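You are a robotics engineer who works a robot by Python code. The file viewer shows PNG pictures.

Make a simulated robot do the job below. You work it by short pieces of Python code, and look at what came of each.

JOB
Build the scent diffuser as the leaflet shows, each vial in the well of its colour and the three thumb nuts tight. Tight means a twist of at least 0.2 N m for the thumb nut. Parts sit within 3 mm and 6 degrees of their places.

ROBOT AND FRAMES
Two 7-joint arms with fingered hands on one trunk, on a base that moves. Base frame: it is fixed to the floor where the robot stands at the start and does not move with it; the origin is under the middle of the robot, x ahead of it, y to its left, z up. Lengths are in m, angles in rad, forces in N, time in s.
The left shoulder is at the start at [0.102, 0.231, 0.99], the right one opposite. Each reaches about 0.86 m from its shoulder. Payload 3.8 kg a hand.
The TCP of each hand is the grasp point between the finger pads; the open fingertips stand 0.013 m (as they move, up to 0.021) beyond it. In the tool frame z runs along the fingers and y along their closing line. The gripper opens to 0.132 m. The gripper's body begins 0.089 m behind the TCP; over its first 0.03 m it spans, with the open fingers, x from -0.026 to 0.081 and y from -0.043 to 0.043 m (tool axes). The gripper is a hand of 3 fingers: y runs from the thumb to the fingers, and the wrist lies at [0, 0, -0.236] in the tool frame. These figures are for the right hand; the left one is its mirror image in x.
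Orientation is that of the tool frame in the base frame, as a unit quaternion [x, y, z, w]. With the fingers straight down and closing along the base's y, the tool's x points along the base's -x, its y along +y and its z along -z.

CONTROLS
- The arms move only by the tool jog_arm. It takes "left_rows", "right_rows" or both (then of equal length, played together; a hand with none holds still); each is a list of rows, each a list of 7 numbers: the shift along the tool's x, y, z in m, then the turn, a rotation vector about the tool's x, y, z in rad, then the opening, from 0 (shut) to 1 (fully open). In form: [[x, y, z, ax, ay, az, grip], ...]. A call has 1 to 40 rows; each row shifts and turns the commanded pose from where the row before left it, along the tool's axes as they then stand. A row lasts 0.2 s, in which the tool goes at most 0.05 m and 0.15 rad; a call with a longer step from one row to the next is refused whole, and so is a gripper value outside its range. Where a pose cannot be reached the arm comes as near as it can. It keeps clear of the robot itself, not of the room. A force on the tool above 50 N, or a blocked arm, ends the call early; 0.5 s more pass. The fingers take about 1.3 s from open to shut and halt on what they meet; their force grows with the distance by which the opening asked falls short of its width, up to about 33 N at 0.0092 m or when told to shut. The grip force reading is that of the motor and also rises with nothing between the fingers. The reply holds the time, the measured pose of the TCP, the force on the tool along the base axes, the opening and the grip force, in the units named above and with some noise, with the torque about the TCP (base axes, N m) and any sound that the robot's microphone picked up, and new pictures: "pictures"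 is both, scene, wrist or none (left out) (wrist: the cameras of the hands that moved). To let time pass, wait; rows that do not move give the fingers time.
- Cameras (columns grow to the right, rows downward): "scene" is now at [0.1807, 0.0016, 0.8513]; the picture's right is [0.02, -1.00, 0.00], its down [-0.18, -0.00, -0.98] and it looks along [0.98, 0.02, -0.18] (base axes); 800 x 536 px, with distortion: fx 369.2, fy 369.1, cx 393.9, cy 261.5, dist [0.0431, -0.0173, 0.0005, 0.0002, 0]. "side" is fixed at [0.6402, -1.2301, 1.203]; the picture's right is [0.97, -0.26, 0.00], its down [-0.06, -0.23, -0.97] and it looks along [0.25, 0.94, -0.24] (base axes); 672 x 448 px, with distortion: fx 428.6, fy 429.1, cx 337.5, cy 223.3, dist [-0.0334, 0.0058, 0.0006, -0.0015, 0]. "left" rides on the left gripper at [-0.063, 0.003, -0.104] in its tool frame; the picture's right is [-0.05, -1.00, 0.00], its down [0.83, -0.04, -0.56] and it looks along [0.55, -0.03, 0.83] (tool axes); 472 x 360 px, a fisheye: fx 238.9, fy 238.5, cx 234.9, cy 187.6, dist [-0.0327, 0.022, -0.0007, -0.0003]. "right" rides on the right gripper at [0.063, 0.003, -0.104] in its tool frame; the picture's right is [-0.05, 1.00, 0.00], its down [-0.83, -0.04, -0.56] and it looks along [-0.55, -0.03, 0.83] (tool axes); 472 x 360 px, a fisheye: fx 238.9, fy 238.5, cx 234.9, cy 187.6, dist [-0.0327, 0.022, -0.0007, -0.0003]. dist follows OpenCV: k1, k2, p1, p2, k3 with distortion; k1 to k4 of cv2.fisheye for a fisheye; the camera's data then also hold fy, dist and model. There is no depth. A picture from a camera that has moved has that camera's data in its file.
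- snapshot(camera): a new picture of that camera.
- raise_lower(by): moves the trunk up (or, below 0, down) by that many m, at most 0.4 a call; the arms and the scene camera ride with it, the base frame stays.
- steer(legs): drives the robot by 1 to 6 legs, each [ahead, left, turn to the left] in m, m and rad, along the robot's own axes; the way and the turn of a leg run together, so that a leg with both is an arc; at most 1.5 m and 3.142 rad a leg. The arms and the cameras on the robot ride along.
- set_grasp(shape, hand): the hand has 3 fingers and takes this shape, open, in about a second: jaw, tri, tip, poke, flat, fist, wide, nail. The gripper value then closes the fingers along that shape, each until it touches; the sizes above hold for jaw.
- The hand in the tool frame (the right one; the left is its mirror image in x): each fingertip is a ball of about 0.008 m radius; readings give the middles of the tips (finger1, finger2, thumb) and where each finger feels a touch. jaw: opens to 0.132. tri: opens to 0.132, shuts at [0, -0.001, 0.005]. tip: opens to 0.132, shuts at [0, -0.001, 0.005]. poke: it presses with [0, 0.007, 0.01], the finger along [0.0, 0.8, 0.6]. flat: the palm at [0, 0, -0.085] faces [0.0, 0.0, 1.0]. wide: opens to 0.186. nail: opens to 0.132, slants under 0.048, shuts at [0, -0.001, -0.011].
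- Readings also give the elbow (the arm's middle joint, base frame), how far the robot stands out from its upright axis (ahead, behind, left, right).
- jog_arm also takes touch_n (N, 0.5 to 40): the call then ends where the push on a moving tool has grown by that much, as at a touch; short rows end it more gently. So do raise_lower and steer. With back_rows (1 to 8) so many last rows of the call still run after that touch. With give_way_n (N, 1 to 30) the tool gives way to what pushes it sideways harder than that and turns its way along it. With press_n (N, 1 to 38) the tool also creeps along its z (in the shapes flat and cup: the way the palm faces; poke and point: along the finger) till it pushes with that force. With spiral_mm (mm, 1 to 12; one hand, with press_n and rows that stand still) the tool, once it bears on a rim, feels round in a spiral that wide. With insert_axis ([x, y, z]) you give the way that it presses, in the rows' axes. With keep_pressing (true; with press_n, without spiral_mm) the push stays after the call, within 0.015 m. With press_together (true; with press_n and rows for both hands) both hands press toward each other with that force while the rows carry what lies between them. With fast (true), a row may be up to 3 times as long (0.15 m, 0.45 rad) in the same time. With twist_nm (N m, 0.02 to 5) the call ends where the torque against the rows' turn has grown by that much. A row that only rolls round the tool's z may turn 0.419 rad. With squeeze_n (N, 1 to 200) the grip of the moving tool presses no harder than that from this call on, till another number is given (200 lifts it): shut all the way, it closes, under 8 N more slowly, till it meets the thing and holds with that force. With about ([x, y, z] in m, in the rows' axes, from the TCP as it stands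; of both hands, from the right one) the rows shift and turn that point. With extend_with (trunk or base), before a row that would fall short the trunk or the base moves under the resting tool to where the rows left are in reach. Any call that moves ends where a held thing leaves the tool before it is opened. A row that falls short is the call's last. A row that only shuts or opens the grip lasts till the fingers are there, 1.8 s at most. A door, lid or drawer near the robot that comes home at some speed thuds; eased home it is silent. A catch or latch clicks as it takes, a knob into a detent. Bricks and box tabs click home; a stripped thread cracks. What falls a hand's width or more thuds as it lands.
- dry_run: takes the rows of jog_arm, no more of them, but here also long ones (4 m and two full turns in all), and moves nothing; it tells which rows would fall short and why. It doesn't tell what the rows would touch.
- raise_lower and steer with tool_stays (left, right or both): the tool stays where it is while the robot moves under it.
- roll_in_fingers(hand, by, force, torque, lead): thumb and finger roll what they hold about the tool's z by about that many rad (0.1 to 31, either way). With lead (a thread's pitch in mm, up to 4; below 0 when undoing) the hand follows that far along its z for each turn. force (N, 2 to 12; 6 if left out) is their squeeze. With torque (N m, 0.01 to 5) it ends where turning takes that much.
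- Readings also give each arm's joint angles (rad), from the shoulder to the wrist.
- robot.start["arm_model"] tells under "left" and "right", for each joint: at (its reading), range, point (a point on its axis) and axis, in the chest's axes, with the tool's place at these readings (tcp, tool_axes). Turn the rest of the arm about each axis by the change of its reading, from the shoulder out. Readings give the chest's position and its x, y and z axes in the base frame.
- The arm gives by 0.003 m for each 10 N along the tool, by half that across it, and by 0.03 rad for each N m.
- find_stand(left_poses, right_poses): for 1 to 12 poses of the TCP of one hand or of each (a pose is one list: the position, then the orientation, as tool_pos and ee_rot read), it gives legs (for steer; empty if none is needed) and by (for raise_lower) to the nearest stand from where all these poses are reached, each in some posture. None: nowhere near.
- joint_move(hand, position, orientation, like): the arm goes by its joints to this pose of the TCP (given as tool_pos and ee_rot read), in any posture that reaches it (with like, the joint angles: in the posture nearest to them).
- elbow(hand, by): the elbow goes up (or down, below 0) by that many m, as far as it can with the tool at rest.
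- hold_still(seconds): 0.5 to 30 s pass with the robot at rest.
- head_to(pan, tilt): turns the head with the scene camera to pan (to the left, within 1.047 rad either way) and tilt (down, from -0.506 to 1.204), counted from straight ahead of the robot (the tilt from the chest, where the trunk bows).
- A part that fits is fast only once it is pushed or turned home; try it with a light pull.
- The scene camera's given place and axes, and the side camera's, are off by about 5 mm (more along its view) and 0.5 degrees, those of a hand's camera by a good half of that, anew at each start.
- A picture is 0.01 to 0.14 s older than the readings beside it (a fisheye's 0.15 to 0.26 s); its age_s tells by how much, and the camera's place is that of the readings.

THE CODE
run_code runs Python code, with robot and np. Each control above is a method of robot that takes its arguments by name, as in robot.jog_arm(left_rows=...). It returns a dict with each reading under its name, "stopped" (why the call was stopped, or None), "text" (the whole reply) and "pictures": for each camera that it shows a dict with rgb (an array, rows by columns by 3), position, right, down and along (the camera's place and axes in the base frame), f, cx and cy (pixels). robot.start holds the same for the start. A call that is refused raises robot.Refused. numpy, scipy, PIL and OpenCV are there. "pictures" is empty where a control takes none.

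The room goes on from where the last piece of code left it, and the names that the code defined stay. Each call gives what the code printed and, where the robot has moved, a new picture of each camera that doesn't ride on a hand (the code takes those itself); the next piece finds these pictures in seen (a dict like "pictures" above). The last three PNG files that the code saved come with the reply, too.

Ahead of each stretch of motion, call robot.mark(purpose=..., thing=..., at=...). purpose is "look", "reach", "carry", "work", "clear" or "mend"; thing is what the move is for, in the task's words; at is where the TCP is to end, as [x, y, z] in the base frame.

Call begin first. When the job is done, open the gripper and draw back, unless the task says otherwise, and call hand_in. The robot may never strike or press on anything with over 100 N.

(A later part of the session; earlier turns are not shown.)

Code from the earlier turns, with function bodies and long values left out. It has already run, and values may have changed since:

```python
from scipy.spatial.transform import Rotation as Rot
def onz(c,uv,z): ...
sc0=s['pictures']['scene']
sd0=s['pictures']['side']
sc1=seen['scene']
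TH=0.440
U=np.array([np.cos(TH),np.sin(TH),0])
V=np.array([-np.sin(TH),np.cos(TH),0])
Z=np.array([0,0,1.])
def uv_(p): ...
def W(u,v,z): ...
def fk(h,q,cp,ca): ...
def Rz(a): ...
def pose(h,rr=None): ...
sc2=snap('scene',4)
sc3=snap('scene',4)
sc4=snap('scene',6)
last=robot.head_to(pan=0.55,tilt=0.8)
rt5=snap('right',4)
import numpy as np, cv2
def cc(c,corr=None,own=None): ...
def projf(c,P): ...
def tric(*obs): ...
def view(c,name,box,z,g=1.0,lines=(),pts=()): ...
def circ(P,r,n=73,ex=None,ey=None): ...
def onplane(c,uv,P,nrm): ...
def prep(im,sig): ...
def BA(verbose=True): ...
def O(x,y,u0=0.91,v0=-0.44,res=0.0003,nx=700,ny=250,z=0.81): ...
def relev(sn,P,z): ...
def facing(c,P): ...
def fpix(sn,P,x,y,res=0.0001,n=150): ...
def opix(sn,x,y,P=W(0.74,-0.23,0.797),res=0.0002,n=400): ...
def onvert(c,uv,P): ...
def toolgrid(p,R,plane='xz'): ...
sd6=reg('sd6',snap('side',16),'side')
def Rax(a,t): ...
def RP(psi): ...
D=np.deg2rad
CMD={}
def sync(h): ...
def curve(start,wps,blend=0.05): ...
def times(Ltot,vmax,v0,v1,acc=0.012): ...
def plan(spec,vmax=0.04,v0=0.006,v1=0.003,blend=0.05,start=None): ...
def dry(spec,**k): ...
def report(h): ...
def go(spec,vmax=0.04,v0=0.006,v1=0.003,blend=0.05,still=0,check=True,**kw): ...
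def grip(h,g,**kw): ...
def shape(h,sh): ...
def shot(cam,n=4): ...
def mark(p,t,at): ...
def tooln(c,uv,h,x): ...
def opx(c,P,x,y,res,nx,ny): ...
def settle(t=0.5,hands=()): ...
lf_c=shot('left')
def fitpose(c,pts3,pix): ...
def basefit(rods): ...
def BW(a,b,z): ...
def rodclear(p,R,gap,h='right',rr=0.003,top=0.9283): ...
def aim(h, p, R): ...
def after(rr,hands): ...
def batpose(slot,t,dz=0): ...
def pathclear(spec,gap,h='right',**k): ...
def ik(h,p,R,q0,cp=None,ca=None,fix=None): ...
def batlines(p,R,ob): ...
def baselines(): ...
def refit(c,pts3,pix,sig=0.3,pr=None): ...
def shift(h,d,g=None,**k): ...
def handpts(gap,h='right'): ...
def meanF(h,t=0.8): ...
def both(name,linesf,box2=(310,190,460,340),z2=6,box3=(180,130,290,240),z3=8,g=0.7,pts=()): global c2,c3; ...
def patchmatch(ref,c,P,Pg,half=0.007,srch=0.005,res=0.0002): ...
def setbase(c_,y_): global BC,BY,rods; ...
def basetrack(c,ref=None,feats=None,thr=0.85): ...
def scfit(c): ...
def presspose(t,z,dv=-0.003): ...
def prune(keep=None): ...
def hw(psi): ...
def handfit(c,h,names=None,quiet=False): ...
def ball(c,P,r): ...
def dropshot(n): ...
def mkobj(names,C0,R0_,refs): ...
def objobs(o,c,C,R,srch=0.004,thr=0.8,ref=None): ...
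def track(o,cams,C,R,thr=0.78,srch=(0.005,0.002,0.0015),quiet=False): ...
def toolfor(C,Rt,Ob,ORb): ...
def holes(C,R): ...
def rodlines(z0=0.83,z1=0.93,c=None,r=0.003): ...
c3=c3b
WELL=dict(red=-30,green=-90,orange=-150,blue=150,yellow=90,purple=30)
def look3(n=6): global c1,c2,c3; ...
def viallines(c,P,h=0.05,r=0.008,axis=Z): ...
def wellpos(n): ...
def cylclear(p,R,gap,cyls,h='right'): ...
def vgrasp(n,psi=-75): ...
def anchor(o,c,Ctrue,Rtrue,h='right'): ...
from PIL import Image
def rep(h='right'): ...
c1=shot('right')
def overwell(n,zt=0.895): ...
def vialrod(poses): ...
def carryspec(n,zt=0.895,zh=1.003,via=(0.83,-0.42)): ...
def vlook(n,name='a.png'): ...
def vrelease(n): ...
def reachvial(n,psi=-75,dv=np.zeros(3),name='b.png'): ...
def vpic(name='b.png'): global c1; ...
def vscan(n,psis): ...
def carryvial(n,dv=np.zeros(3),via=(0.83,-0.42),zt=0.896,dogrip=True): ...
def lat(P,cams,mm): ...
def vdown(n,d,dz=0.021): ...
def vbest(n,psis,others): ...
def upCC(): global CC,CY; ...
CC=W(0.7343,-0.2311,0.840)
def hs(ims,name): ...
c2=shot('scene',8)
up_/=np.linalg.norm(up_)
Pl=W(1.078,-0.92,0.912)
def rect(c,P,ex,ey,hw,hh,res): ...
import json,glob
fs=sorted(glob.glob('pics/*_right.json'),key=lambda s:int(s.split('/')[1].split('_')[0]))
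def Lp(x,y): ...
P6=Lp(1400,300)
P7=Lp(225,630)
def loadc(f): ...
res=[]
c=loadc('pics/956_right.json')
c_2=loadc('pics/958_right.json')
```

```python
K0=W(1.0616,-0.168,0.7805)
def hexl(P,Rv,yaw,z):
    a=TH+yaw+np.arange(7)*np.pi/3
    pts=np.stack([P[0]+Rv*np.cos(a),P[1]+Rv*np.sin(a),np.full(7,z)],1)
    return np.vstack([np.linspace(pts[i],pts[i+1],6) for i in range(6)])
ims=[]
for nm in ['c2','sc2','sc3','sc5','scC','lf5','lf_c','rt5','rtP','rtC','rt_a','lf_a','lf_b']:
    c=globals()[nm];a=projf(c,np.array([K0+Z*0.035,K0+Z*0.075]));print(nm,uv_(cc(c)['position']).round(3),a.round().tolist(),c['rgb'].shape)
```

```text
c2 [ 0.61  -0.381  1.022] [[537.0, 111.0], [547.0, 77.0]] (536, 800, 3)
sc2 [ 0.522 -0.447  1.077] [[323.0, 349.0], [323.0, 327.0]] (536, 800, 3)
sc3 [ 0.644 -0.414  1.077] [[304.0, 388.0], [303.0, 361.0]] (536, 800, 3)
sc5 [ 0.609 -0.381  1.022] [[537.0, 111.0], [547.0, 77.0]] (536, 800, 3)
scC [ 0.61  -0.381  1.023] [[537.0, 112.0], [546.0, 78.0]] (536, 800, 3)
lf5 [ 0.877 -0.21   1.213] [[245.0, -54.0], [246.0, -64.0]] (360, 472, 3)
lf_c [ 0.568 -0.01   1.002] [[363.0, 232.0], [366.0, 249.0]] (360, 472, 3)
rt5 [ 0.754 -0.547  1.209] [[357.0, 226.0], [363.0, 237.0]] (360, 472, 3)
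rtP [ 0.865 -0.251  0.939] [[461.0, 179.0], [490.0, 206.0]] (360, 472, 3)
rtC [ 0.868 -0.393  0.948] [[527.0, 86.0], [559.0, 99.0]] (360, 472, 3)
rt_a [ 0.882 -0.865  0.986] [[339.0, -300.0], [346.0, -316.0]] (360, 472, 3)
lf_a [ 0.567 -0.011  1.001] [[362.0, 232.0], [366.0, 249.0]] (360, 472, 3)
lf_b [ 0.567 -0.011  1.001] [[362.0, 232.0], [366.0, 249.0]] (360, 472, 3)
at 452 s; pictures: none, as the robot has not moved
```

```python
def coreov(cs,P,Rv,yaw,zs,name='a.png',half=0.05,extra=()):
    ims=[]
    for c in cs:
        a=projf(c,np.array([P*[1,1,0]+Z*(zs[0]+zs[-1])/2,P*[1,1,0]+Z*(zs[0]+zs[-1])/2+cc(c)['right']*half]));r_=np.linalg.norm(a[1]-a[0]);x,y=a[0]
        box=(int(x-r_*0.8),int(y-r_*1.1),int(x+r_*0.8),int(y+r_*1.1));z=max(1,int(round(760/(box[3]-box[1]))))
        ims.append(view(c,None,box,z,0.9,lines=[hexl(P,Rv,yaw,z_) for z_ in zs]+list(extra)))
    hs(ims,name)
coreov([c2,sc3,lf_c],K0,0.022,D(0),[0.7845,0.8445])
print(uv_(onz(cc(c2),(495+340/9,60+775/9),0.7805)))
```

```text
[ 1.0478 -0.1857  0.7805]
at 452 s; pictures: a.png
```

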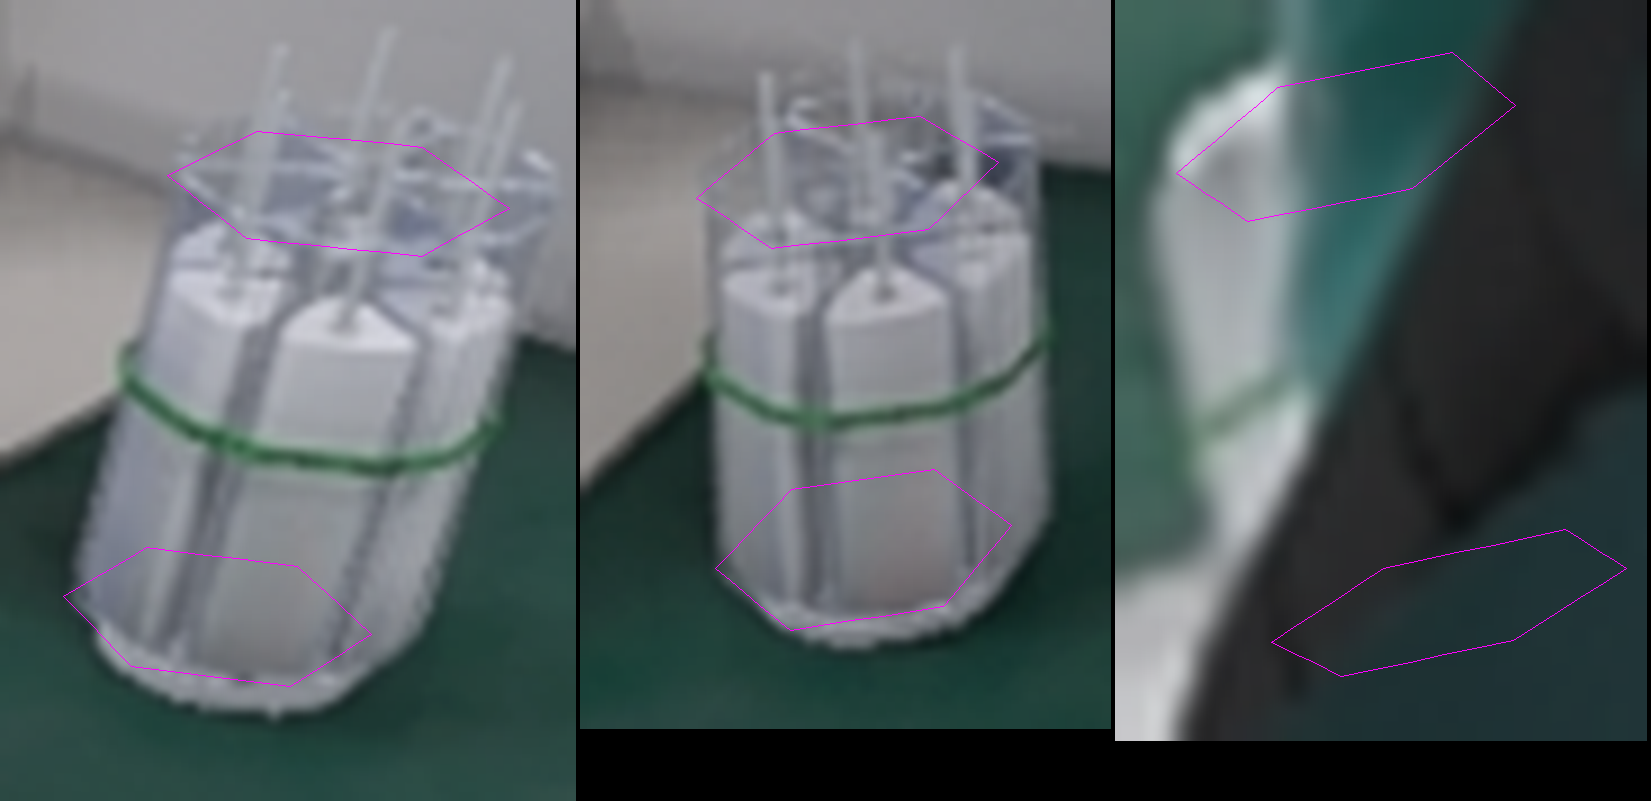

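```python
K0=W(1.064,-0.171,0.7805)
coreov([c2,sc3,rt5],K0,0.025,D(6),[0.7855,0.8185,0.8475])
def quat(R): return Rot.from_matrix(R).as_quat().tolist()
def pl(p,R): return list(map(float,p))+quat(R)
for h in ['left','right']:
  for ps in [180,120,60,0,-60,-120]:
    R=RP(D(ps))
    r=robot.find_stand(**{h+'_poses':[pl(K0+Z*0.065,R),pl(K0+Z*0.2,R),pl(CC*[1,1,0]+Z*1.01,R),pl(CC*[1,1,0]+Z*0.895,R)]})
    print(h,ps,r['text'].replace('\n',' | ')[:200])
```

```text
left 180 legs: [[0.0, 0.0, -0.262]] | by: -0.2
left 120 legs: [[0.0, 0.15, 0.0], [0.0, 0.0, -0.524]] | by: -0.1
left 60 legs: [[0.0, 0.0, -0.262]] | by: -0.2
left 0 legs: [[0.15, 0.3, 0.0], [0.0, 0.0, -0.524]] | by: -0.1
left -60 legs: [[0.0, 0.15, 0.0], [0.0, 0.0, -0.524]] | by: -0.1
left -120 legs: [[0.0, 0.0, -0.262]] | by: -0.2
right 180 legs: [[0.075, 0.15, 0.0], [0.0, 0.0, 0.262]] | by: -0.1
right 120 legs: [[0.075, 0.15, 0.0], [0.0, 0.0, 0.262]] | by: -0.1
right 60 legs: [[0.075, 0.15, 0.0], [0.0, 0.0, 0.262]] | by: -0.1
right 0 legs: [[0.075, 0.15, 0.0], [0.0, 0.0, 0.262]] | by: -0.1
right -60 legs: [[0.075, 0.15, 0.0], [0.0, 0.0, 0.262]] | by: -0.1
right -120 legs: [[0.075, 0.15, 0.0], [0.0, 0.0, 0.262]] | by: -0.1
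at 458 s; pictures: scene, side, a.png
```

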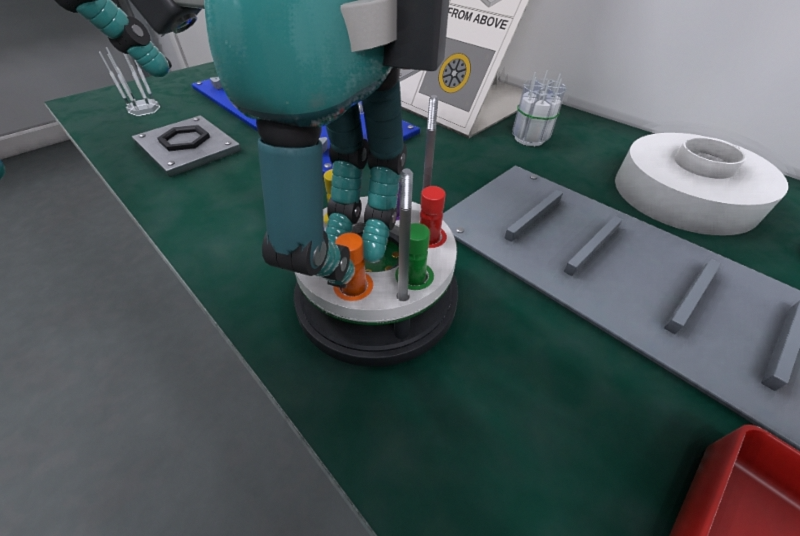

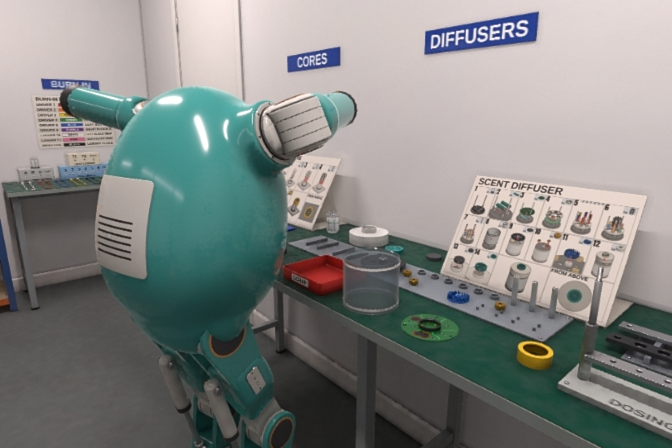

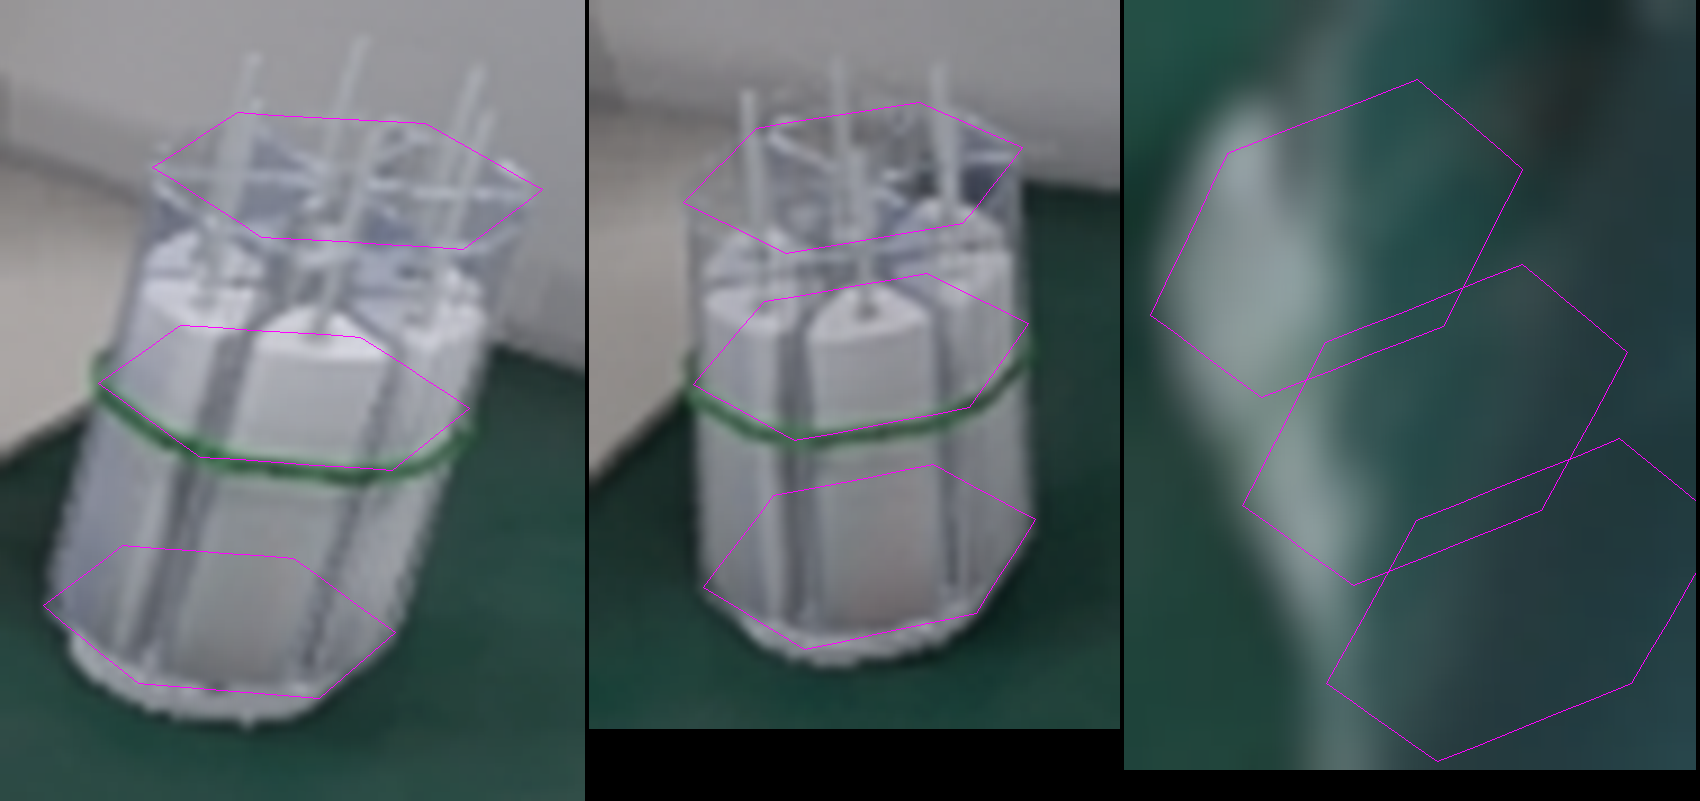

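```python
print([k for k in last.keys()])
AM=robot.start['arm_model']
for h in ['left','right']:
    print(h,[ (np.round(j['range'],2).tolist()) for j in AM[h]['joints']] if 'joints' in AM[h] else AM[h])
cp0=np.array(last['chest position']);ca0=np.array(last['chest axes']);print(cp0,ca0)
qL=np.array(last['left_joint angles']);qR=np.array(last['right_joint angles'])
print(fk('left',qL,cp0,ca0),pose('left')[0])
print(ik('left',CMD['left'][0],CMD['left'][1],qL,cp0,ca0))
```

```text
['stopped', 'text', 'clock', 'left_tool_pos', 'left_ee_rot', 'left_force', 'left_wrist_torque', 'left_finger_gap', 'left_finger_force', 'left_shape', 'left_fingertips', 'left_joint angles', 'left_elbow', 'right_tool_pos', 'right_ee_rot', 'right_force', 'right_wrist_torque', 'right_finger_gap', 'right_finger_force', 'right_shape', 'right_fingertips', 'right_touch', 'right_joint angles', 'right_elbow', "right joints allow a turn about the tool's z of", 'trunk travel left (down, up)', 'robot x, y, heading', 'stands out', 'chest position', 'chest axes', 'head pan, tilt', 'pictures']
left {'at': [2.92657, 1.13272, -1.43658, 1.54566, -0.83462, 2.00992, -0.36809], 'range': [[-1.15192, 2.96706], [-0.40143, 2.56563], [-2.56563, 2.56563], [0.03491, 2.51327], [-2.86234, 2.86234], [-2.00713, 2.00713], [-3.00197, 3.00197]], 'point': [[0.02, 0.1739, 0.0], [0.0244, 0.231, 0.0385], [0.0382, 0.2805, 0.1204], [0.0714, 0.3708, 0.3267], [0.0784, 0.3062, 0.4024], [0.0843, 0.1354, 0.5107], [0.1153, 0.1354, 0.4653]], 'axis': [[0.0, -0.9553, -0.2955], [-0.977, -0.063, 0.2038], [-0.1435, -0.5124, -0.8467], [0.9893, -0.0522, -0.1362], [-0.0292, 0.8441, -0.5354], [0.7702, 0.3605, 0.5262], [-0.5643, 0.0005, 0.8256]], 'slides': [False, False, False, False, False, False, False], 'tcp': [0.2177, 0.1353, 0.3156], 'tool_axes':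 [[-0.8256, -0.0008, -0.5643], [-0.0004, 1.0, -0.0008], [0.5643, -0.0005, -0.8256]]}
right {'at': [2.93477, 1.27898, -1.29189, 1.82771, 2.45463, -2.0101, -0.14608], 'range': [[-1.15192, 2.96706], [-0.40143, 2.56563], [-2.56563, 2.56563], [0.03491, 2.51327], [-2.86234, 2.86234], [-2.00713, 2.00713], [-3.00197, 3.00197]], 'point': [[0.02, -0.1739, 0.0], [0.0242, -0.231, 0.0386], [0.0353, -0.2921, 0.1127], [0.058, -0.4121, 0.3048], [0.048, -0.3392, 0.3721], [0.0214, -0.158, 0.4582], [0.0525, -0.158, 0.4128]], 'axis': [[0.0, -0.9553, 0.2955], [0.9787, -0.0607, -0.1962], [0.1146, -0.6315, 0.7669], [-0.9878, -0.1544, 0.0204], [-0.1312, 0.8954, 0.4255], [0.817, -0.1455, 0.5579], [0.564, 0.0002, -0.8258]], 'slides': [False, False, False, False, False, False, False], 'tcp': [0.1547, -0.1579, 0.263], 'tool_axes': [[-0.8258, 0.0, -0.564], [-0.0001, 1.0, 0.0001], [0.564, 0.0002, -0.8258]]}
[ 0.6059 -0.2343  1.1711] [[ 0.7475  0.6348 -0.1957]
 [-0.6473  0.7622  0.    ]
 [ 0.1492  0.1267  0.9807]]
(array([0.6042, 0.1926, 0.9279]), array([[ 0.8212, -0.4644,  0.3318],
       [-0.4303, -0.8856, -0.1746],
       [ 0.375 ,  0.0007, -0.9271]]), array([[ 0.5083, -0.0891,  1.1672],
       [ 0.4871, -0.0279,  1.1911],
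       [ 0.4113,  0.0286,  1.2115],
       [ 0.2497,  0.1841,  1.2506],
       [ 0.3361,  0.22  ,  1.2159],
       [ 0.5258,  0.2338,  1.147 ],
       [ 0.5441,  0.2242,  1.0961]])) [0.6043 0.1925 0.928 ]
(array([ 2.0235,  2.1653, -2.1833,  2.4502, -1.4073,  0.9075,  0.8933]), np.float64(3.8608253817677384e-07))
at 458 s; pictures: none, as the robot has not moved
```

```python
print([l for l in robot.start['text'].split('\n') if 'stands' in l])
Image.fromarray(np.hstack([np.asarray(sd0['rgb']).astype(np.uint8),np.asarray(sd6['rgb']).astype(np.uint8)])).save('a.png')
Image.fromarray(np.asarray(sc0['rgb']).astype(np.uint8)).save('b.png')
ax0=np.array([0.6099,-0.2326,0])
def chest(dh,d=np.zeros(3)):
    Q=Rz(dh);return ax0+Q@(cp0-ax0)+d,(Q@ca0.T).T
def best(h,p,R,q0,dh,d=np.zeros(3)):
    cp,ca=chest(dh,d);q,e=ik(h,p,R,q0,cp,ca);return q,e
for dh in [-0.2,-0.26,-0.3,-0.35,-0.4]:
    cp,ca=chest(dh);J=fk('left',qL,cp,ca)[2];JR=fk('right',qR,cp,ca)[2]
    print(dh,'Lsh',uv_(J[1]).round(3),'core',np.linalg.norm(K0*[1,1,0]+Z*1.08-J[1]).round(3),'cap',np.linalg.norm(W(1.074,-0.351,1.06)-J[1]).round(3),'Rsh',uv_(JR[1]).round(3))
for dh in [0,0.1,0.2,0.3]:
    cp,ca=chest(dh);JR=fk('right',qR,cp,ca)[2]
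    print(dh,'Rsh',uv_(JR[1]).round(3),[np.linalg.norm(W(*x)-JR[1]).round(3) for x in [(1.074,-0.351,1.06),(1.096,-0.616,1.025),(1.056,-0.49,1.025),(0.957,-1.043,1.08),(1.064,-0.171,1.08)]])
```

```text
['stands out: [0.505, 0.295, 0.438, 0.481]']
-0.2 Lsh [ 0.477 -0.233  1.191] core 0.601 cap 0.623 Rsh [ 0.507 -0.7    1.19 ]
-0.26 Lsh [ 0.491 -0.235  1.191] core 0.587 cap 0.609 Rsh [ 0.493 -0.703  1.19 ]
-0.3 Lsh [ 0.5   -0.236  1.191] core 0.578 cap 0.6 Rsh [ 0.484 -0.705  1.19 ]
-0.35 Lsh [ 0.512 -0.239  1.191] core 0.567 cap 0.588 Rsh [ 0.472 -0.706  1.19 ]
-0.4 Lsh [ 0.523 -0.242  1.191] core 0.557 cap 0.577 Rsh [ 0.46  -0.707  1.19 ]
0 Rsh [ 0.551 -0.685  1.19 ] [np.float64(0.634), np.float64(0.573), np.float64(0.566), np.float64(0.552), np.float64(0.734)]
0.1 Rsh [ 0.572 -0.674  1.19 ] [np.float64(0.611), np.float64(0.552), np.float64(0.543), np.float64(0.544), np.float64(0.712)]
0.2 Rsh [ 0.592 -0.661  1.19 ] [np.float64(0.588), np.float64(0.532), np.float64(0.521), np.float64(0.539), np.float64(0.689)]
0.3 Rsh [ 0.611 -0.646  1.19 ] [np.float64(0.565), np.float64(0.514), np.float64(0.5), np.float64(0.538), np.float64(0.666)]
at 458 s; pictures: a.png, b.png
```

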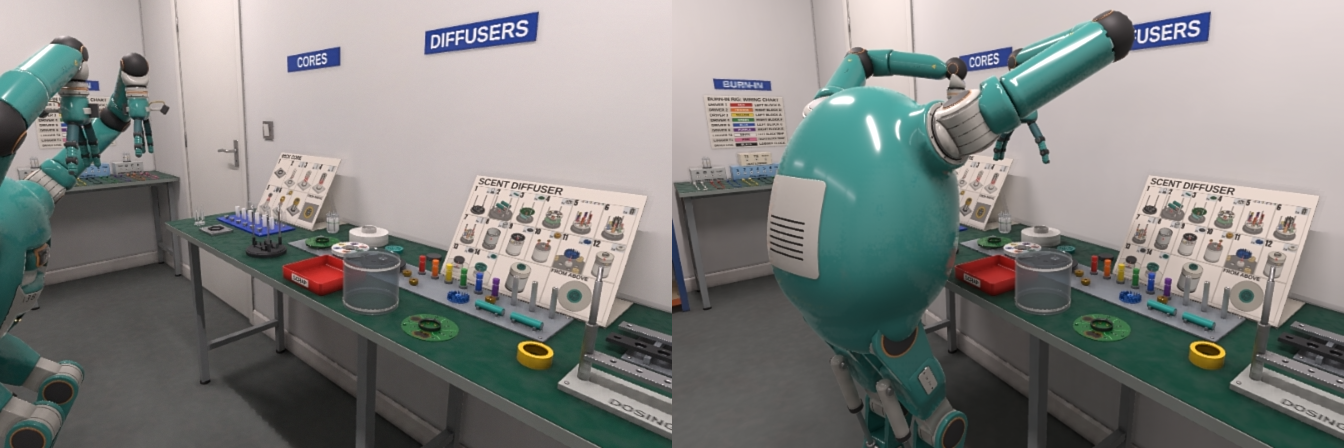

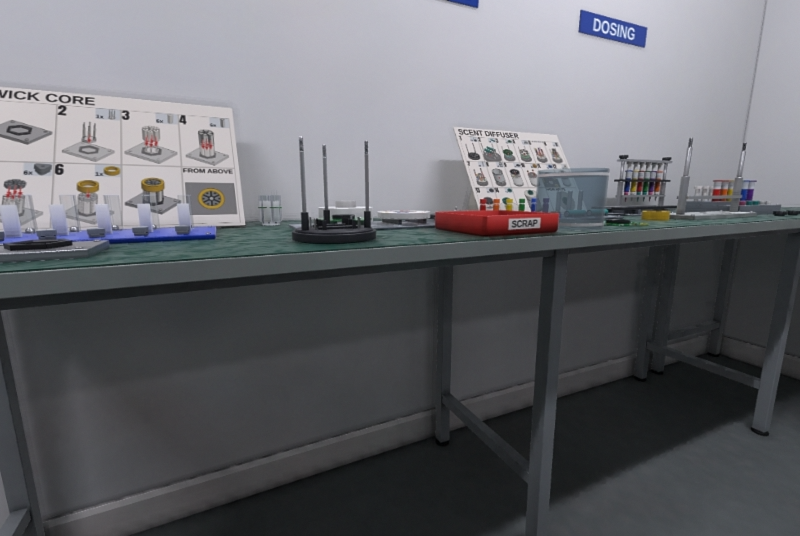

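```python
try:
    print(uv_(tric((cc(sc0),(550,300)),(cc(sd0),(368,380)))))
except Exception as e: print(e)
for px in [(543,300),(566,300),(526,520),(548,520)]:
    print(px,[uv_(onplane(cc(sc0),px,W(u,0,0),U)).round(3) for u in (0.64,0.67,0.70)])
for px in [(356,380),(377,380)]:
    print(px,[uv_(onplane(cc(sd0),px,W(u,0,0),U)).round(3) for u in (0.64,0.67,0.70)])
print(uv_(onz(cc(sc0),(442,443),0)),uv_(onz(cc(sc0),(762,433),0)),uv_(onz(cc(sd0),(206,382),0)))
Image.fromarray(np.hstack([np.asarray(sc1['rgb']).astype(np.uint8),np.asarray(sc2['rgb']).astype(np.uint8)])).save('a.png')
```

```text
setting an array element with a sequence. The requested array has an inhomogeneous shape after 1 dimensions. The detected shape was (2,) + inhomogeneous part.
(543, 300) [array([ 0.64 , -0.594,  0.656]), array([ 0.67 , -0.627,  0.644]), array([ 0.7  , -0.66 ,  0.632])]
(566, 300) [array([ 0.64 , -0.653,  0.649]), array([ 0.67 , -0.69 ,  0.636]), array([ 0.7  , -0.726,  0.623])]
(526, 520) [array([ 0.64 , -0.585,  0.197]), array([ 0.67 , -0.618,  0.156]), array([ 0.7  , -0.65 ,  0.115])]
(548, 520) [array([ 0.64 , -0.648,  0.17 ]), array([ 0.67 , -0.684,  0.128]), array([ 0.7  , -0.72 ,  0.085])]
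(356, 380) [array([ 0.64 , -0.768,  0.629]), array([ 0.67 , -0.736,  0.599]), array([ 0.7  , -0.704,  0.569])]
(377, 380) [array([ 0.64 , -0.833,  0.662]), array([ 0.67 , -0.804,  0.635]), array([ 0.7  , -0.776,  0.607])]
[ 1.1398 -0.7011  0.    ] [ 0.7238 -1.7729  0.    ] [0.7239 0.3513 0.    ]
at 458 s; pictures: a.png
```

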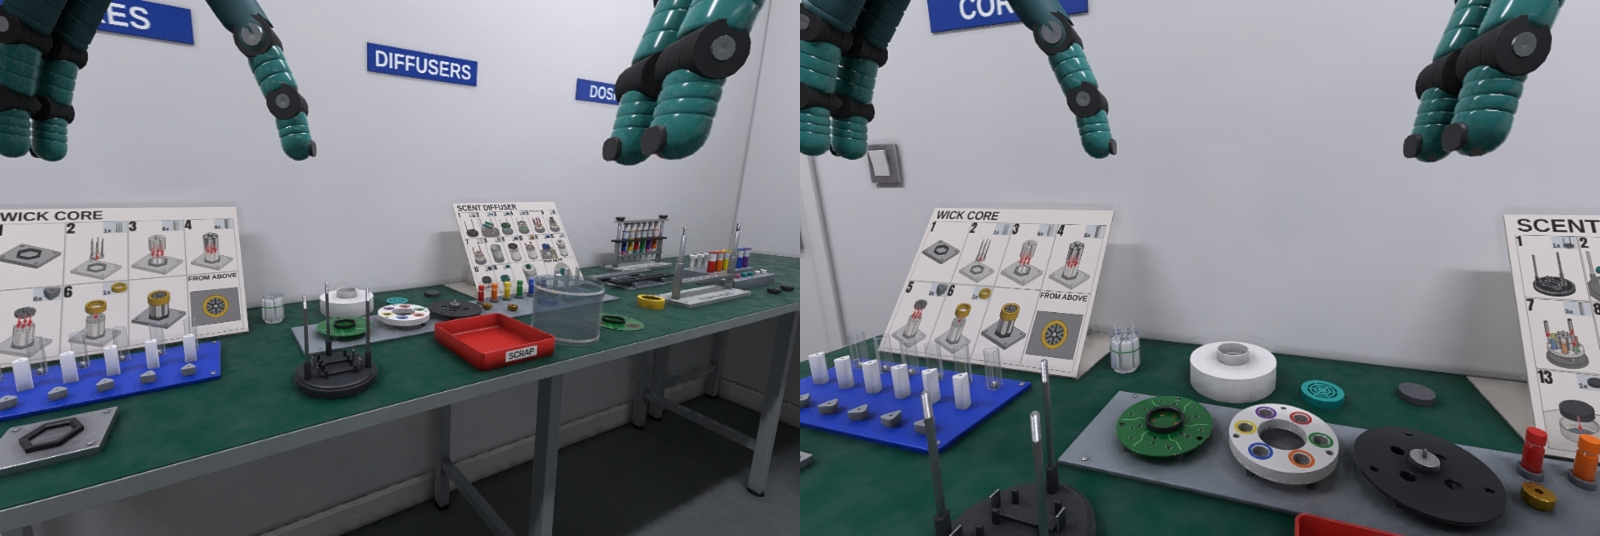

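```python
placed=list(WELL.keys())
cy=[(wellpos(m),0.008,0.879) for m in placed]
for ps in [58.3,118.3]:
    R=RP(D(ps))
    for z in [0.892,0.894,0.896,0.898]:
        p=CC*[1,1,0]+Z*z
        print(ps,z,[x[0] for x in rodclear(p,R,0.042)],cylclear(p,R,0.042,cy).round(1),'| open',min(x[0] for x in rodclear(p,R,0.054)),cylclear(p,R,0.054,cy).min().round(1))
print(placed)
p,R=CMD['right']
pm=W(0.93,-0.24,0.99);Rk=RP(D(64))
spec={'right':[(p+Z*0.015,R,0.15),(p*[1,1,0]+Z*0.975,R,0.15),(pm,Rk,0.5)]}
k=dict(blend=[0.002,0.02],v0=0.004,v1=0.004)
print(dry(spec,**k),pathclear(spec,0.02,**k))
cp,ca=chest(0.6)
for z in [0.99,0.9,0.845]:
    q,e=ik('right',K0*[1,1,0]+Z*z,Rk,qR,cp,ca);print(z,q.round(2),e)
```

```text
58.3 0.892 [np.float64(8.9), np.float64(13.7), np.float64(42.7)] [ 2.3 21.8 10.2  3.5 10.3 21.7] | open 9.9 1.1
58.3 0.894 [np.float64(8.9), np.float64(13.7), np.float64(42.7)] [ 4.1 22.5 11.2  4.9 11.3 22.4] | open 9.9 2.8
58.3 0.896 [np.float64(8.9), np.float64(13.9), np.float64(42.7)] [ 6.1 23.3 12.3  6.5 12.4 23.2] | open 9.9 4.6
58.3 0.898 [np.float64(8.9), np.float64(14.0), np.float64(42.7)] [ 8.  24.2 13.5  8.1 13.6 24.2] | open 9.9 6.5
118.3 0.892 [np.float64(43.4), np.float64(12.7), np.float64(8.5)] [21.8 10.2  3.5 10.3 21.7  2.3] | open 9.7 1.1
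118.3 0.894 [np.float64(43.4), np.float64(12.8), np.float64(8.5)] [22.5 11.2  4.9 11.3 22.4  4.1] | open 9.7 2.8
118.3 0.896 [np.float64(43.4), np.float64(12.9), np.float64(8.5)] [23.3 12.3  6.5 12.4 23.2  6.1] | open 9.7 4.6
118.3 0.898 [np.float64(43.4), np.float64(13.1), np.float64(8.5)] [24.2 13.5  8.1 13.6 24.2  8. ] | open 9.7 6.5
['red', 'green', 'orange', 'blue', 'yellow', 'purple']
(24, 'every row is in reach') (25, np.float64(14.1), array([ 39.,  43.,  49.,  56.,  64.,  73.,  83.,  93., 104., 114., 119., 122.]))
0.99 [ 1.78  0.85 -1.5   0.87  1.81 -1.53 -1.45] 8.57881173251857e-05
0.9 [ 1.65  0.81 -1.53  0.86  1.78 -1.38 -1.44] 8.72095996302371e-05
0.845 [ 1.57  0.74 -1.55  0.79  1.77 -1.3  -1.47] 0.00010195441475368979
at 462 s; pictures: scene, side
```

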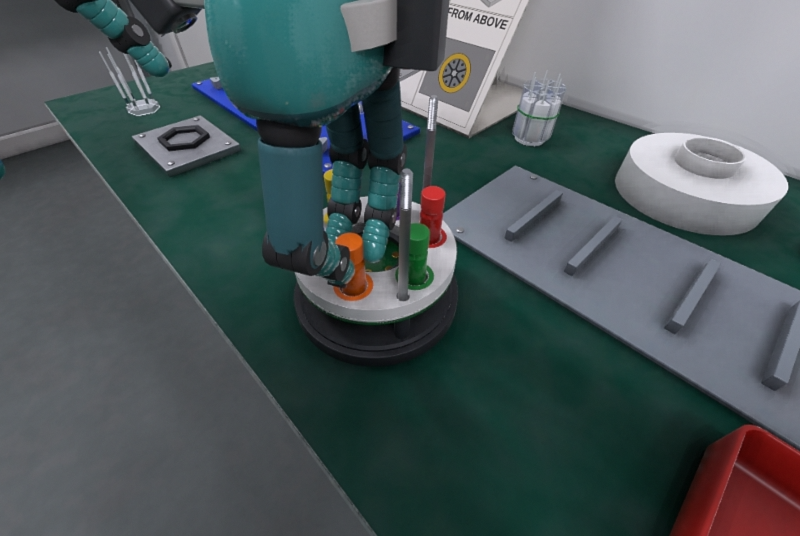

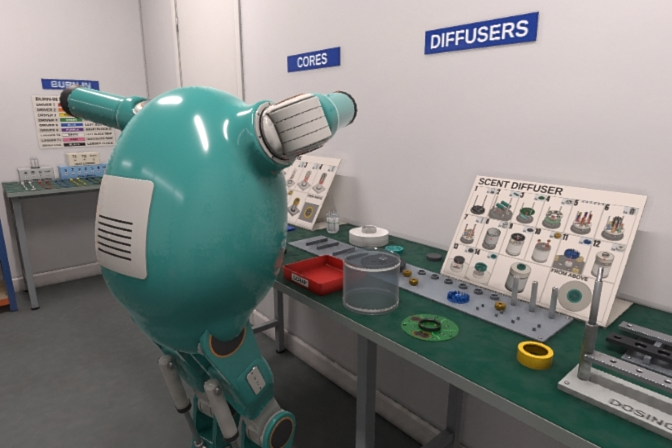

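```python
vrelease('orange')
p,R=CMD['right']
pm=W(0.93,-0.24,0.99);Rk=RP(D(64))
spec={'right':[(p+Z*0.015,R,0.15),(p*[1,1,0]+Z*0.985,R,0.15),(pm,Rk,0.5)]}
k=dict(blend=[0.002,0.025],v0=0.004,v1=0.004)
mark('reach','wick core',K0*[1,1,0]+Z*0.846)
go(spec,still=2,**k)
look3();scV=c2;lfV=c3;rtV=c1
Image.fromarray(np.asarray(c1['rgb']).astype(np.uint8)).resize((944,720)).save('b.png')
ls=[circ(wellpos(m)*[1,1,0]+Z*0.879,0.008) for m in placed]
view(c2,'a.png',(280,150,470,320),6,0.85,lines=ls)
```

```text
[(np.float64(25.9), [0.012, 0.044, -0.047]), (np.float64(31.8), [-0.012, 0.044, -0.047]), (np.float64(14.1), [-0.012, 0.018, 0.005])]
right uv [ 0.6961 -0.2512  0.8703] err mm [-0.6  0.2 -4.2] mrad [-6.  3. -3.] gap 0.0204 gf 0.1 F [-0.4 -1.1 -0.1] T [ 0.02 -0.02 -0.01] q [1.977, 0.148, -1.655, 1.644, 1.702, -1.161, 1.632]
right uv [ 0.9288 -0.2402  0.9884] err mm [-1.2 -0.2 -1.6] mrad [-7.  2. -3.] gap 0.0651 gf 0.0 F [-0.1 -0.7  0.5] T [-0.02  0.01 -0.03] q [1.929, 0.216, -1.381, 0.878, 1.737, -1.564, -1.368]
at 472 s; pictures: scene, side, b.png, a.png
```

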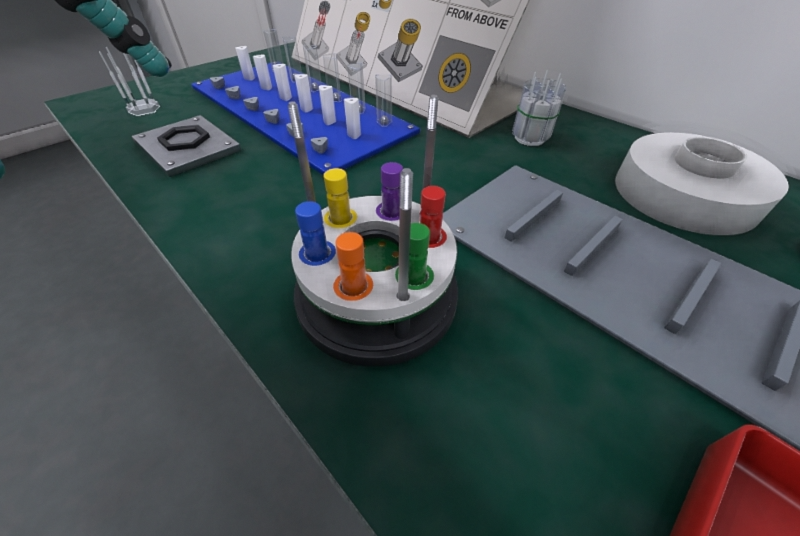

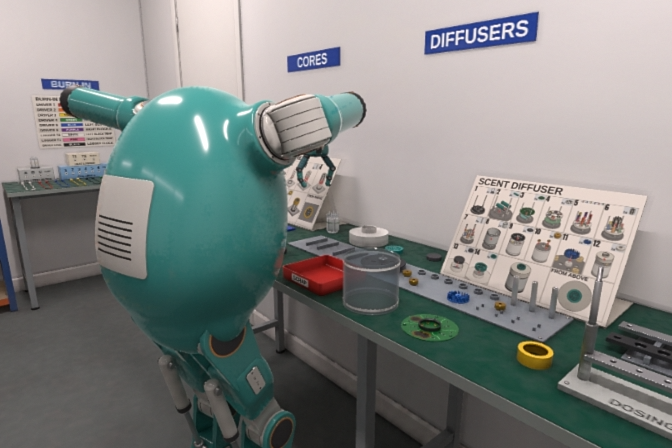

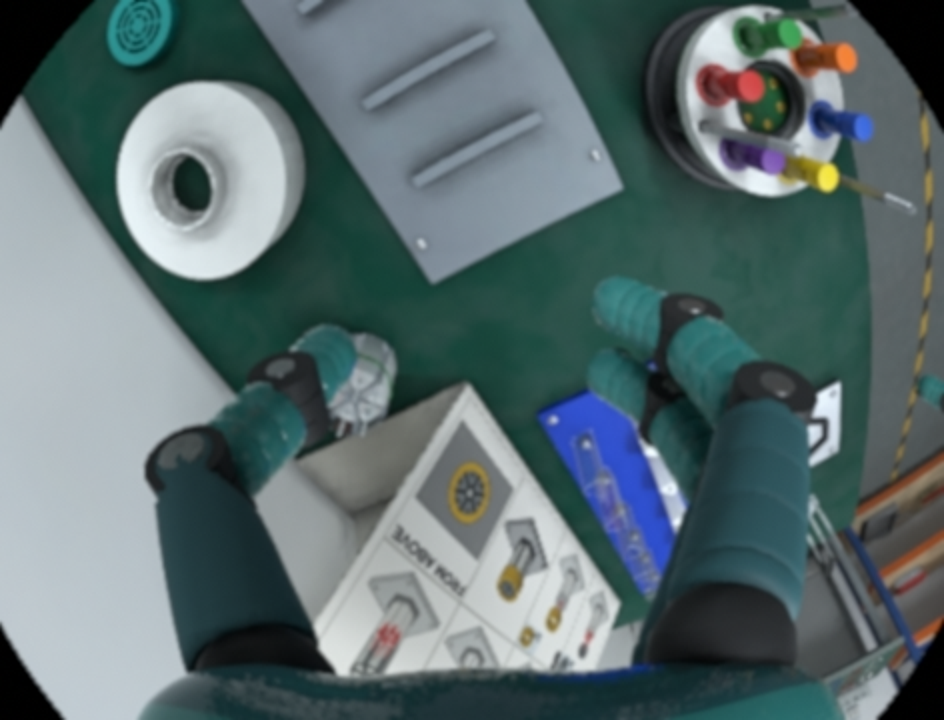

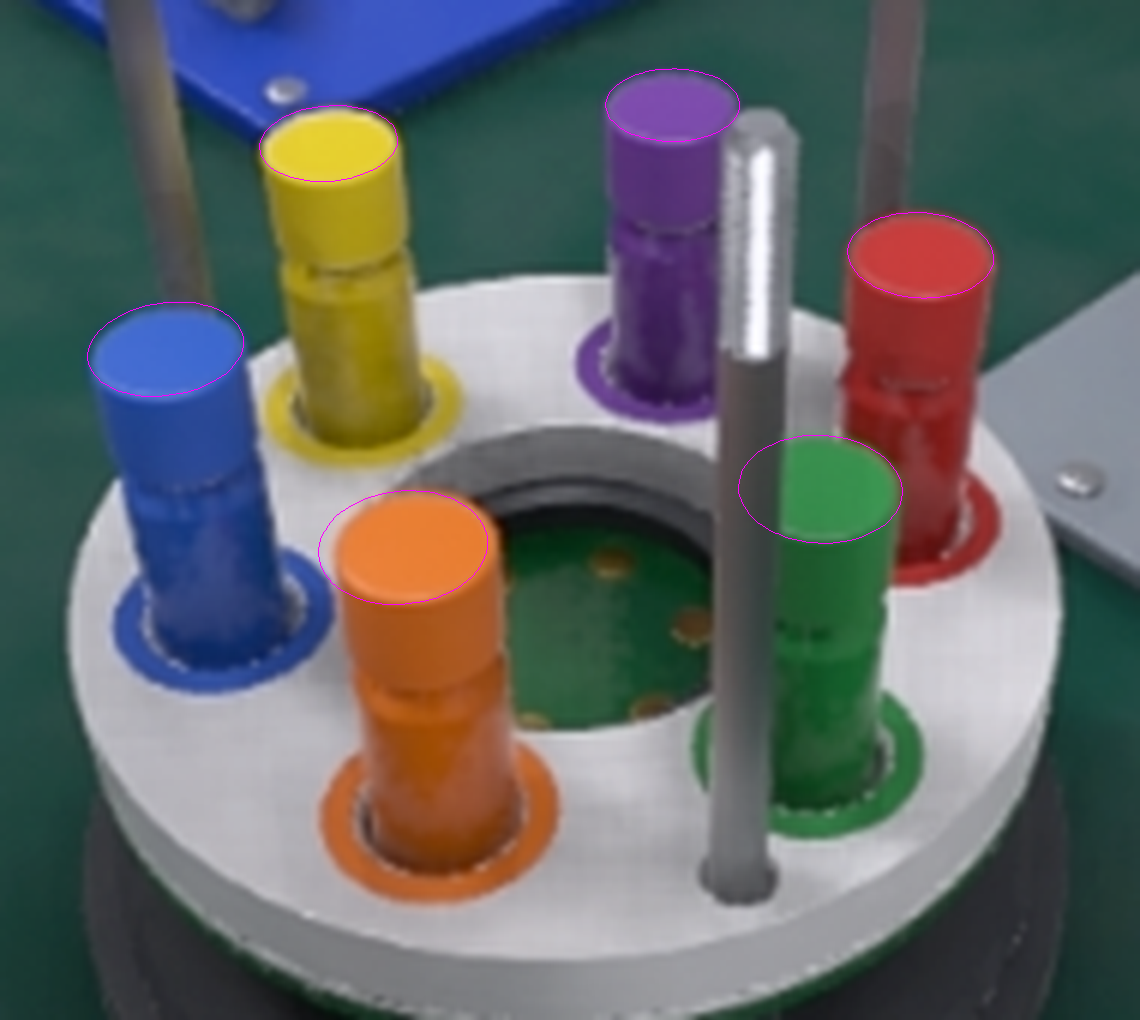

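```python
print('leaflet corner',uv_(onz(cc(c1),(234,192),0.7805)),uv_(onz(cc(sc2),(276,377),0.7805)),uv_(onz(cc(c2),(471,135),0.7805)))
print('back corner',uv_(onz(cc(c1),(149,229),0.7805)),uv_(onz(cc(c2),(513,113),0.7805)))
print('wall',uv_(onz(cc(c1),(120,200),0.7805)),uv_(onz(cc(c2),(600,113),0.7805)))
for vv in [-0.09,-0.1,-0.11]: print(uv_(onplane(cc(sc2),(313,210),W(0,vv,0),V)))
for dh in [0.45,0.5,0.55,0.6]:
    cp,ca=chest(dh);print(dh,[ (ik('right',K0*[1,1,0]+Z*z,Rk,np.array(last['right_joint angles']),cp,ca)[0].round(2)[3],) for z in (0.99,0.845)])
coreov([c1,c2],K0,0.0245,D(4),[0.7865,0.817,0.846])
```

```text
leaflet corner [ 1.0054 -0.1097  0.7805] [ 1.0122 -0.1079  0.7805] [ 1.0141 -0.1115  0.7805]
back corner [ 1.1895 -0.1135  0.7805] [ 1.1118 -0.1127  0.7805]
wall [ 1.1935 -0.1935  0.7805] [ 1.2011 -0.2015  0.7805]
[ 1.1999 -0.09    1.0429]
[ 1.1808 -0.1     1.0439]
[ 1.1616 -0.11    1.0448]
0.45 [(np.float64(0.25),), (np.float64(0.19),)]
0.5 [(np.float64(0.59),), (np.float64(0.44),)]
0.55 [(np.float64(0.75),), (np.float64(0.65),)]
0.6 [(np.float64(0.87),), (np.float64(0.79),)]
at 472 s; pictures: a.png
```

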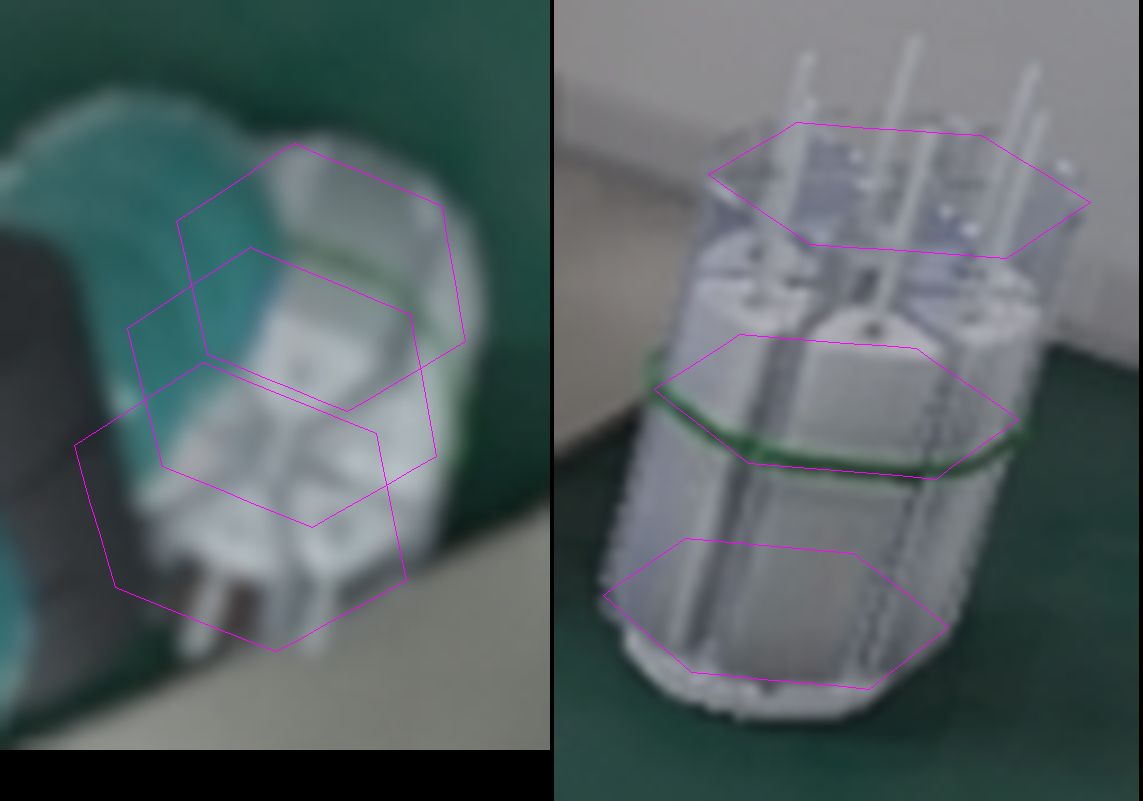

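```python
r=robot.steer(legs=[[0,0,0.55]],tool_stays='right')
after(r,['right','left'])
print(r['text'])
```

```text
right uv [ 0.9297 -0.2391  0.9886] err mm [-0.3  0.9 -1.4] mrad [-6. -2.  4.] gap 0.0652 gf 0.1 F [-0.5 -0.1 -0.4] T [-0.    0.01 -0.01] q [1.74, 1.073, -1.384, 1.674, 1.742, -1.506, -0.909]
left uv [ 0.4001 -0.0474  0.9279] err mm [-227.2   36.3    0.7] mrad [  0.  -1. 551.] gap 0.1319 gf 0.2 F [ 0.1 -0.4  0.3] T [ 0.    0.   -0.03] q [2.026, 2.161, -2.182, 2.445, -1.401, 0.909, 0.888]
clock: 481.2
left_tool_pos: [0.3822, 0.1275, 0.9279]
left_ee_rot: [0.981, 0.034, 0.191, -0.007]
left_force: [0.2, -0.3, 0.3]
left_wrist_torque: [0.0, 0.0, -0.03]
left_finger_gap: 0.1319
left_finger_force: 0.2
left_shape: jaw
left_fingertips: [[-0.011, 0.0738, 0.0049], [0.0116, 0.0737, 0.0056], [0.0002, -0.0743, 0.0036]]
left_joint angles: [2.026, 2.161, -2.182, 2.445, -1.401, 0.909, 0.888]
left_elbow: [0.0879, -0.0663, 1.2501]
right_tool_pos: [0.943, 0.1797, 0.9886]
right_ee_rot: [-0.704, 0.711, -0.003, 0.0]
right_force: [-0.4, -0.3, -0.4]
right_wrist_torque: [-0.01, 0.01, -0.01]
right_finger_gap: 0.0652
right_finger_force: 0.1
right_shape: jaw
right_fingertips: [[0.0123, 0.0408, 0.0054], [-0.0123, 0.0412, 0.0061], [-0.0003, -0.0417, 0.0035]]
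right_joint angles: [1.74, 1.073, -1.384, 1.674, 1.742, -1.506, -0.909]
right_elbow: [1.1, -0.074, 1.2408]
trunk travel left (down, up): [-0.466, 0.016]
robot x, y, heading: [0.6099, -0.231, 1.256]
stands out: [0.546, 0.28, 0.62, 0.489]
chest position: [0.607, -0.2355, 1.1711]
chest axes: [[0.3042, 0.9323, -0.1957], [-0.9507, 0.3102, 0.0001], [0.0608, 0.1861, 0.9807]]
head pan, tilt: [0.55, 0.799]
at 481 s; pictures: scene, side
```

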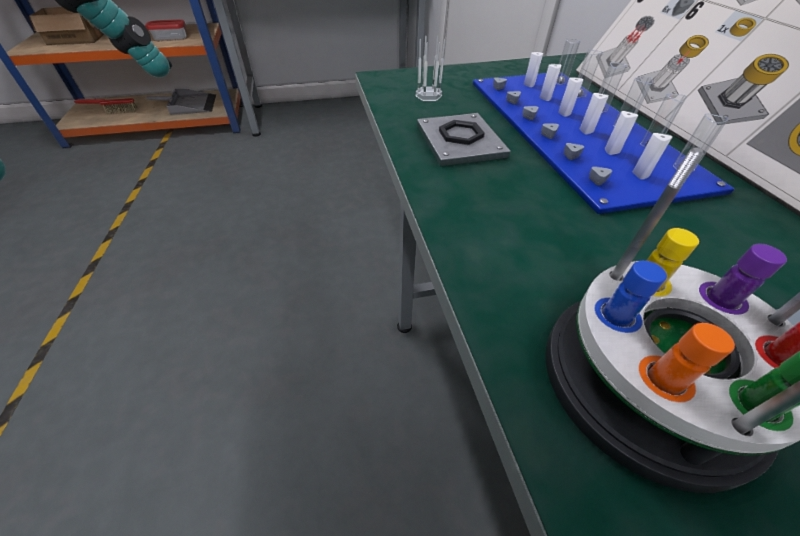

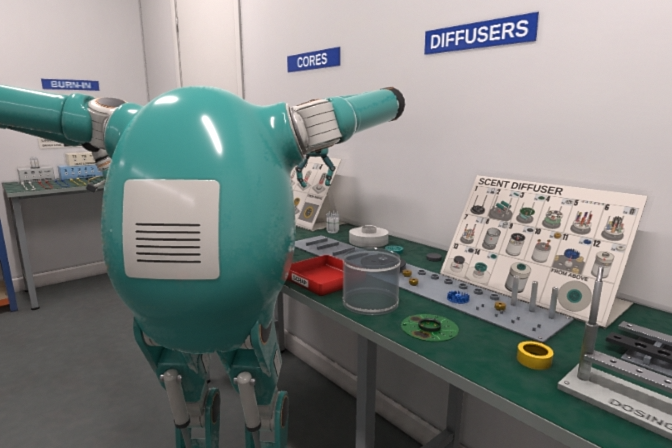

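```python
K0=W(1.063,-0.171,0.7805)
p,R=CMD['right']
spec={'right':[(K0*[1,1,0]+Z*0.93-U*0.01,Rk,0.5),(K0*[1,1,0]+Z*0.875,Rk,0.5)]}
go(spec,still=2,blend=0.04,v0=0.005,v1=0.002)
c1=shot('right',6)
p,R=CMD['right'];off=(c1['position']-(p+R@[0.063,0.003,-0.104]));print(uv_(off))
ls=[hexl(K0+off,0.0245,D(4),z+off[2]) for z in (0.7865,0.817,0.846)]
view(c1,'a.png',(170,70,310,230),6,0.9,lines=ls);view(c1,'b.png',(170,70,310,230),6,0.9)
```

```text
right uv [ 1.063  -0.1705  0.8744] err mm [ 0.   0.5 -0.6] mrad [-6. -2.  5.] gap 0.0652 gf 0.1 F [ 0.1 -0.   0.2] T [ 0.01 -0.03 -0.02] q [1.602, 0.674, -1.436, 0.726, 1.688, -1.4, -1.503]
[0.     0.0011 0.0016]
at 489 s; pictures: scene, side, a.png, b.png
```

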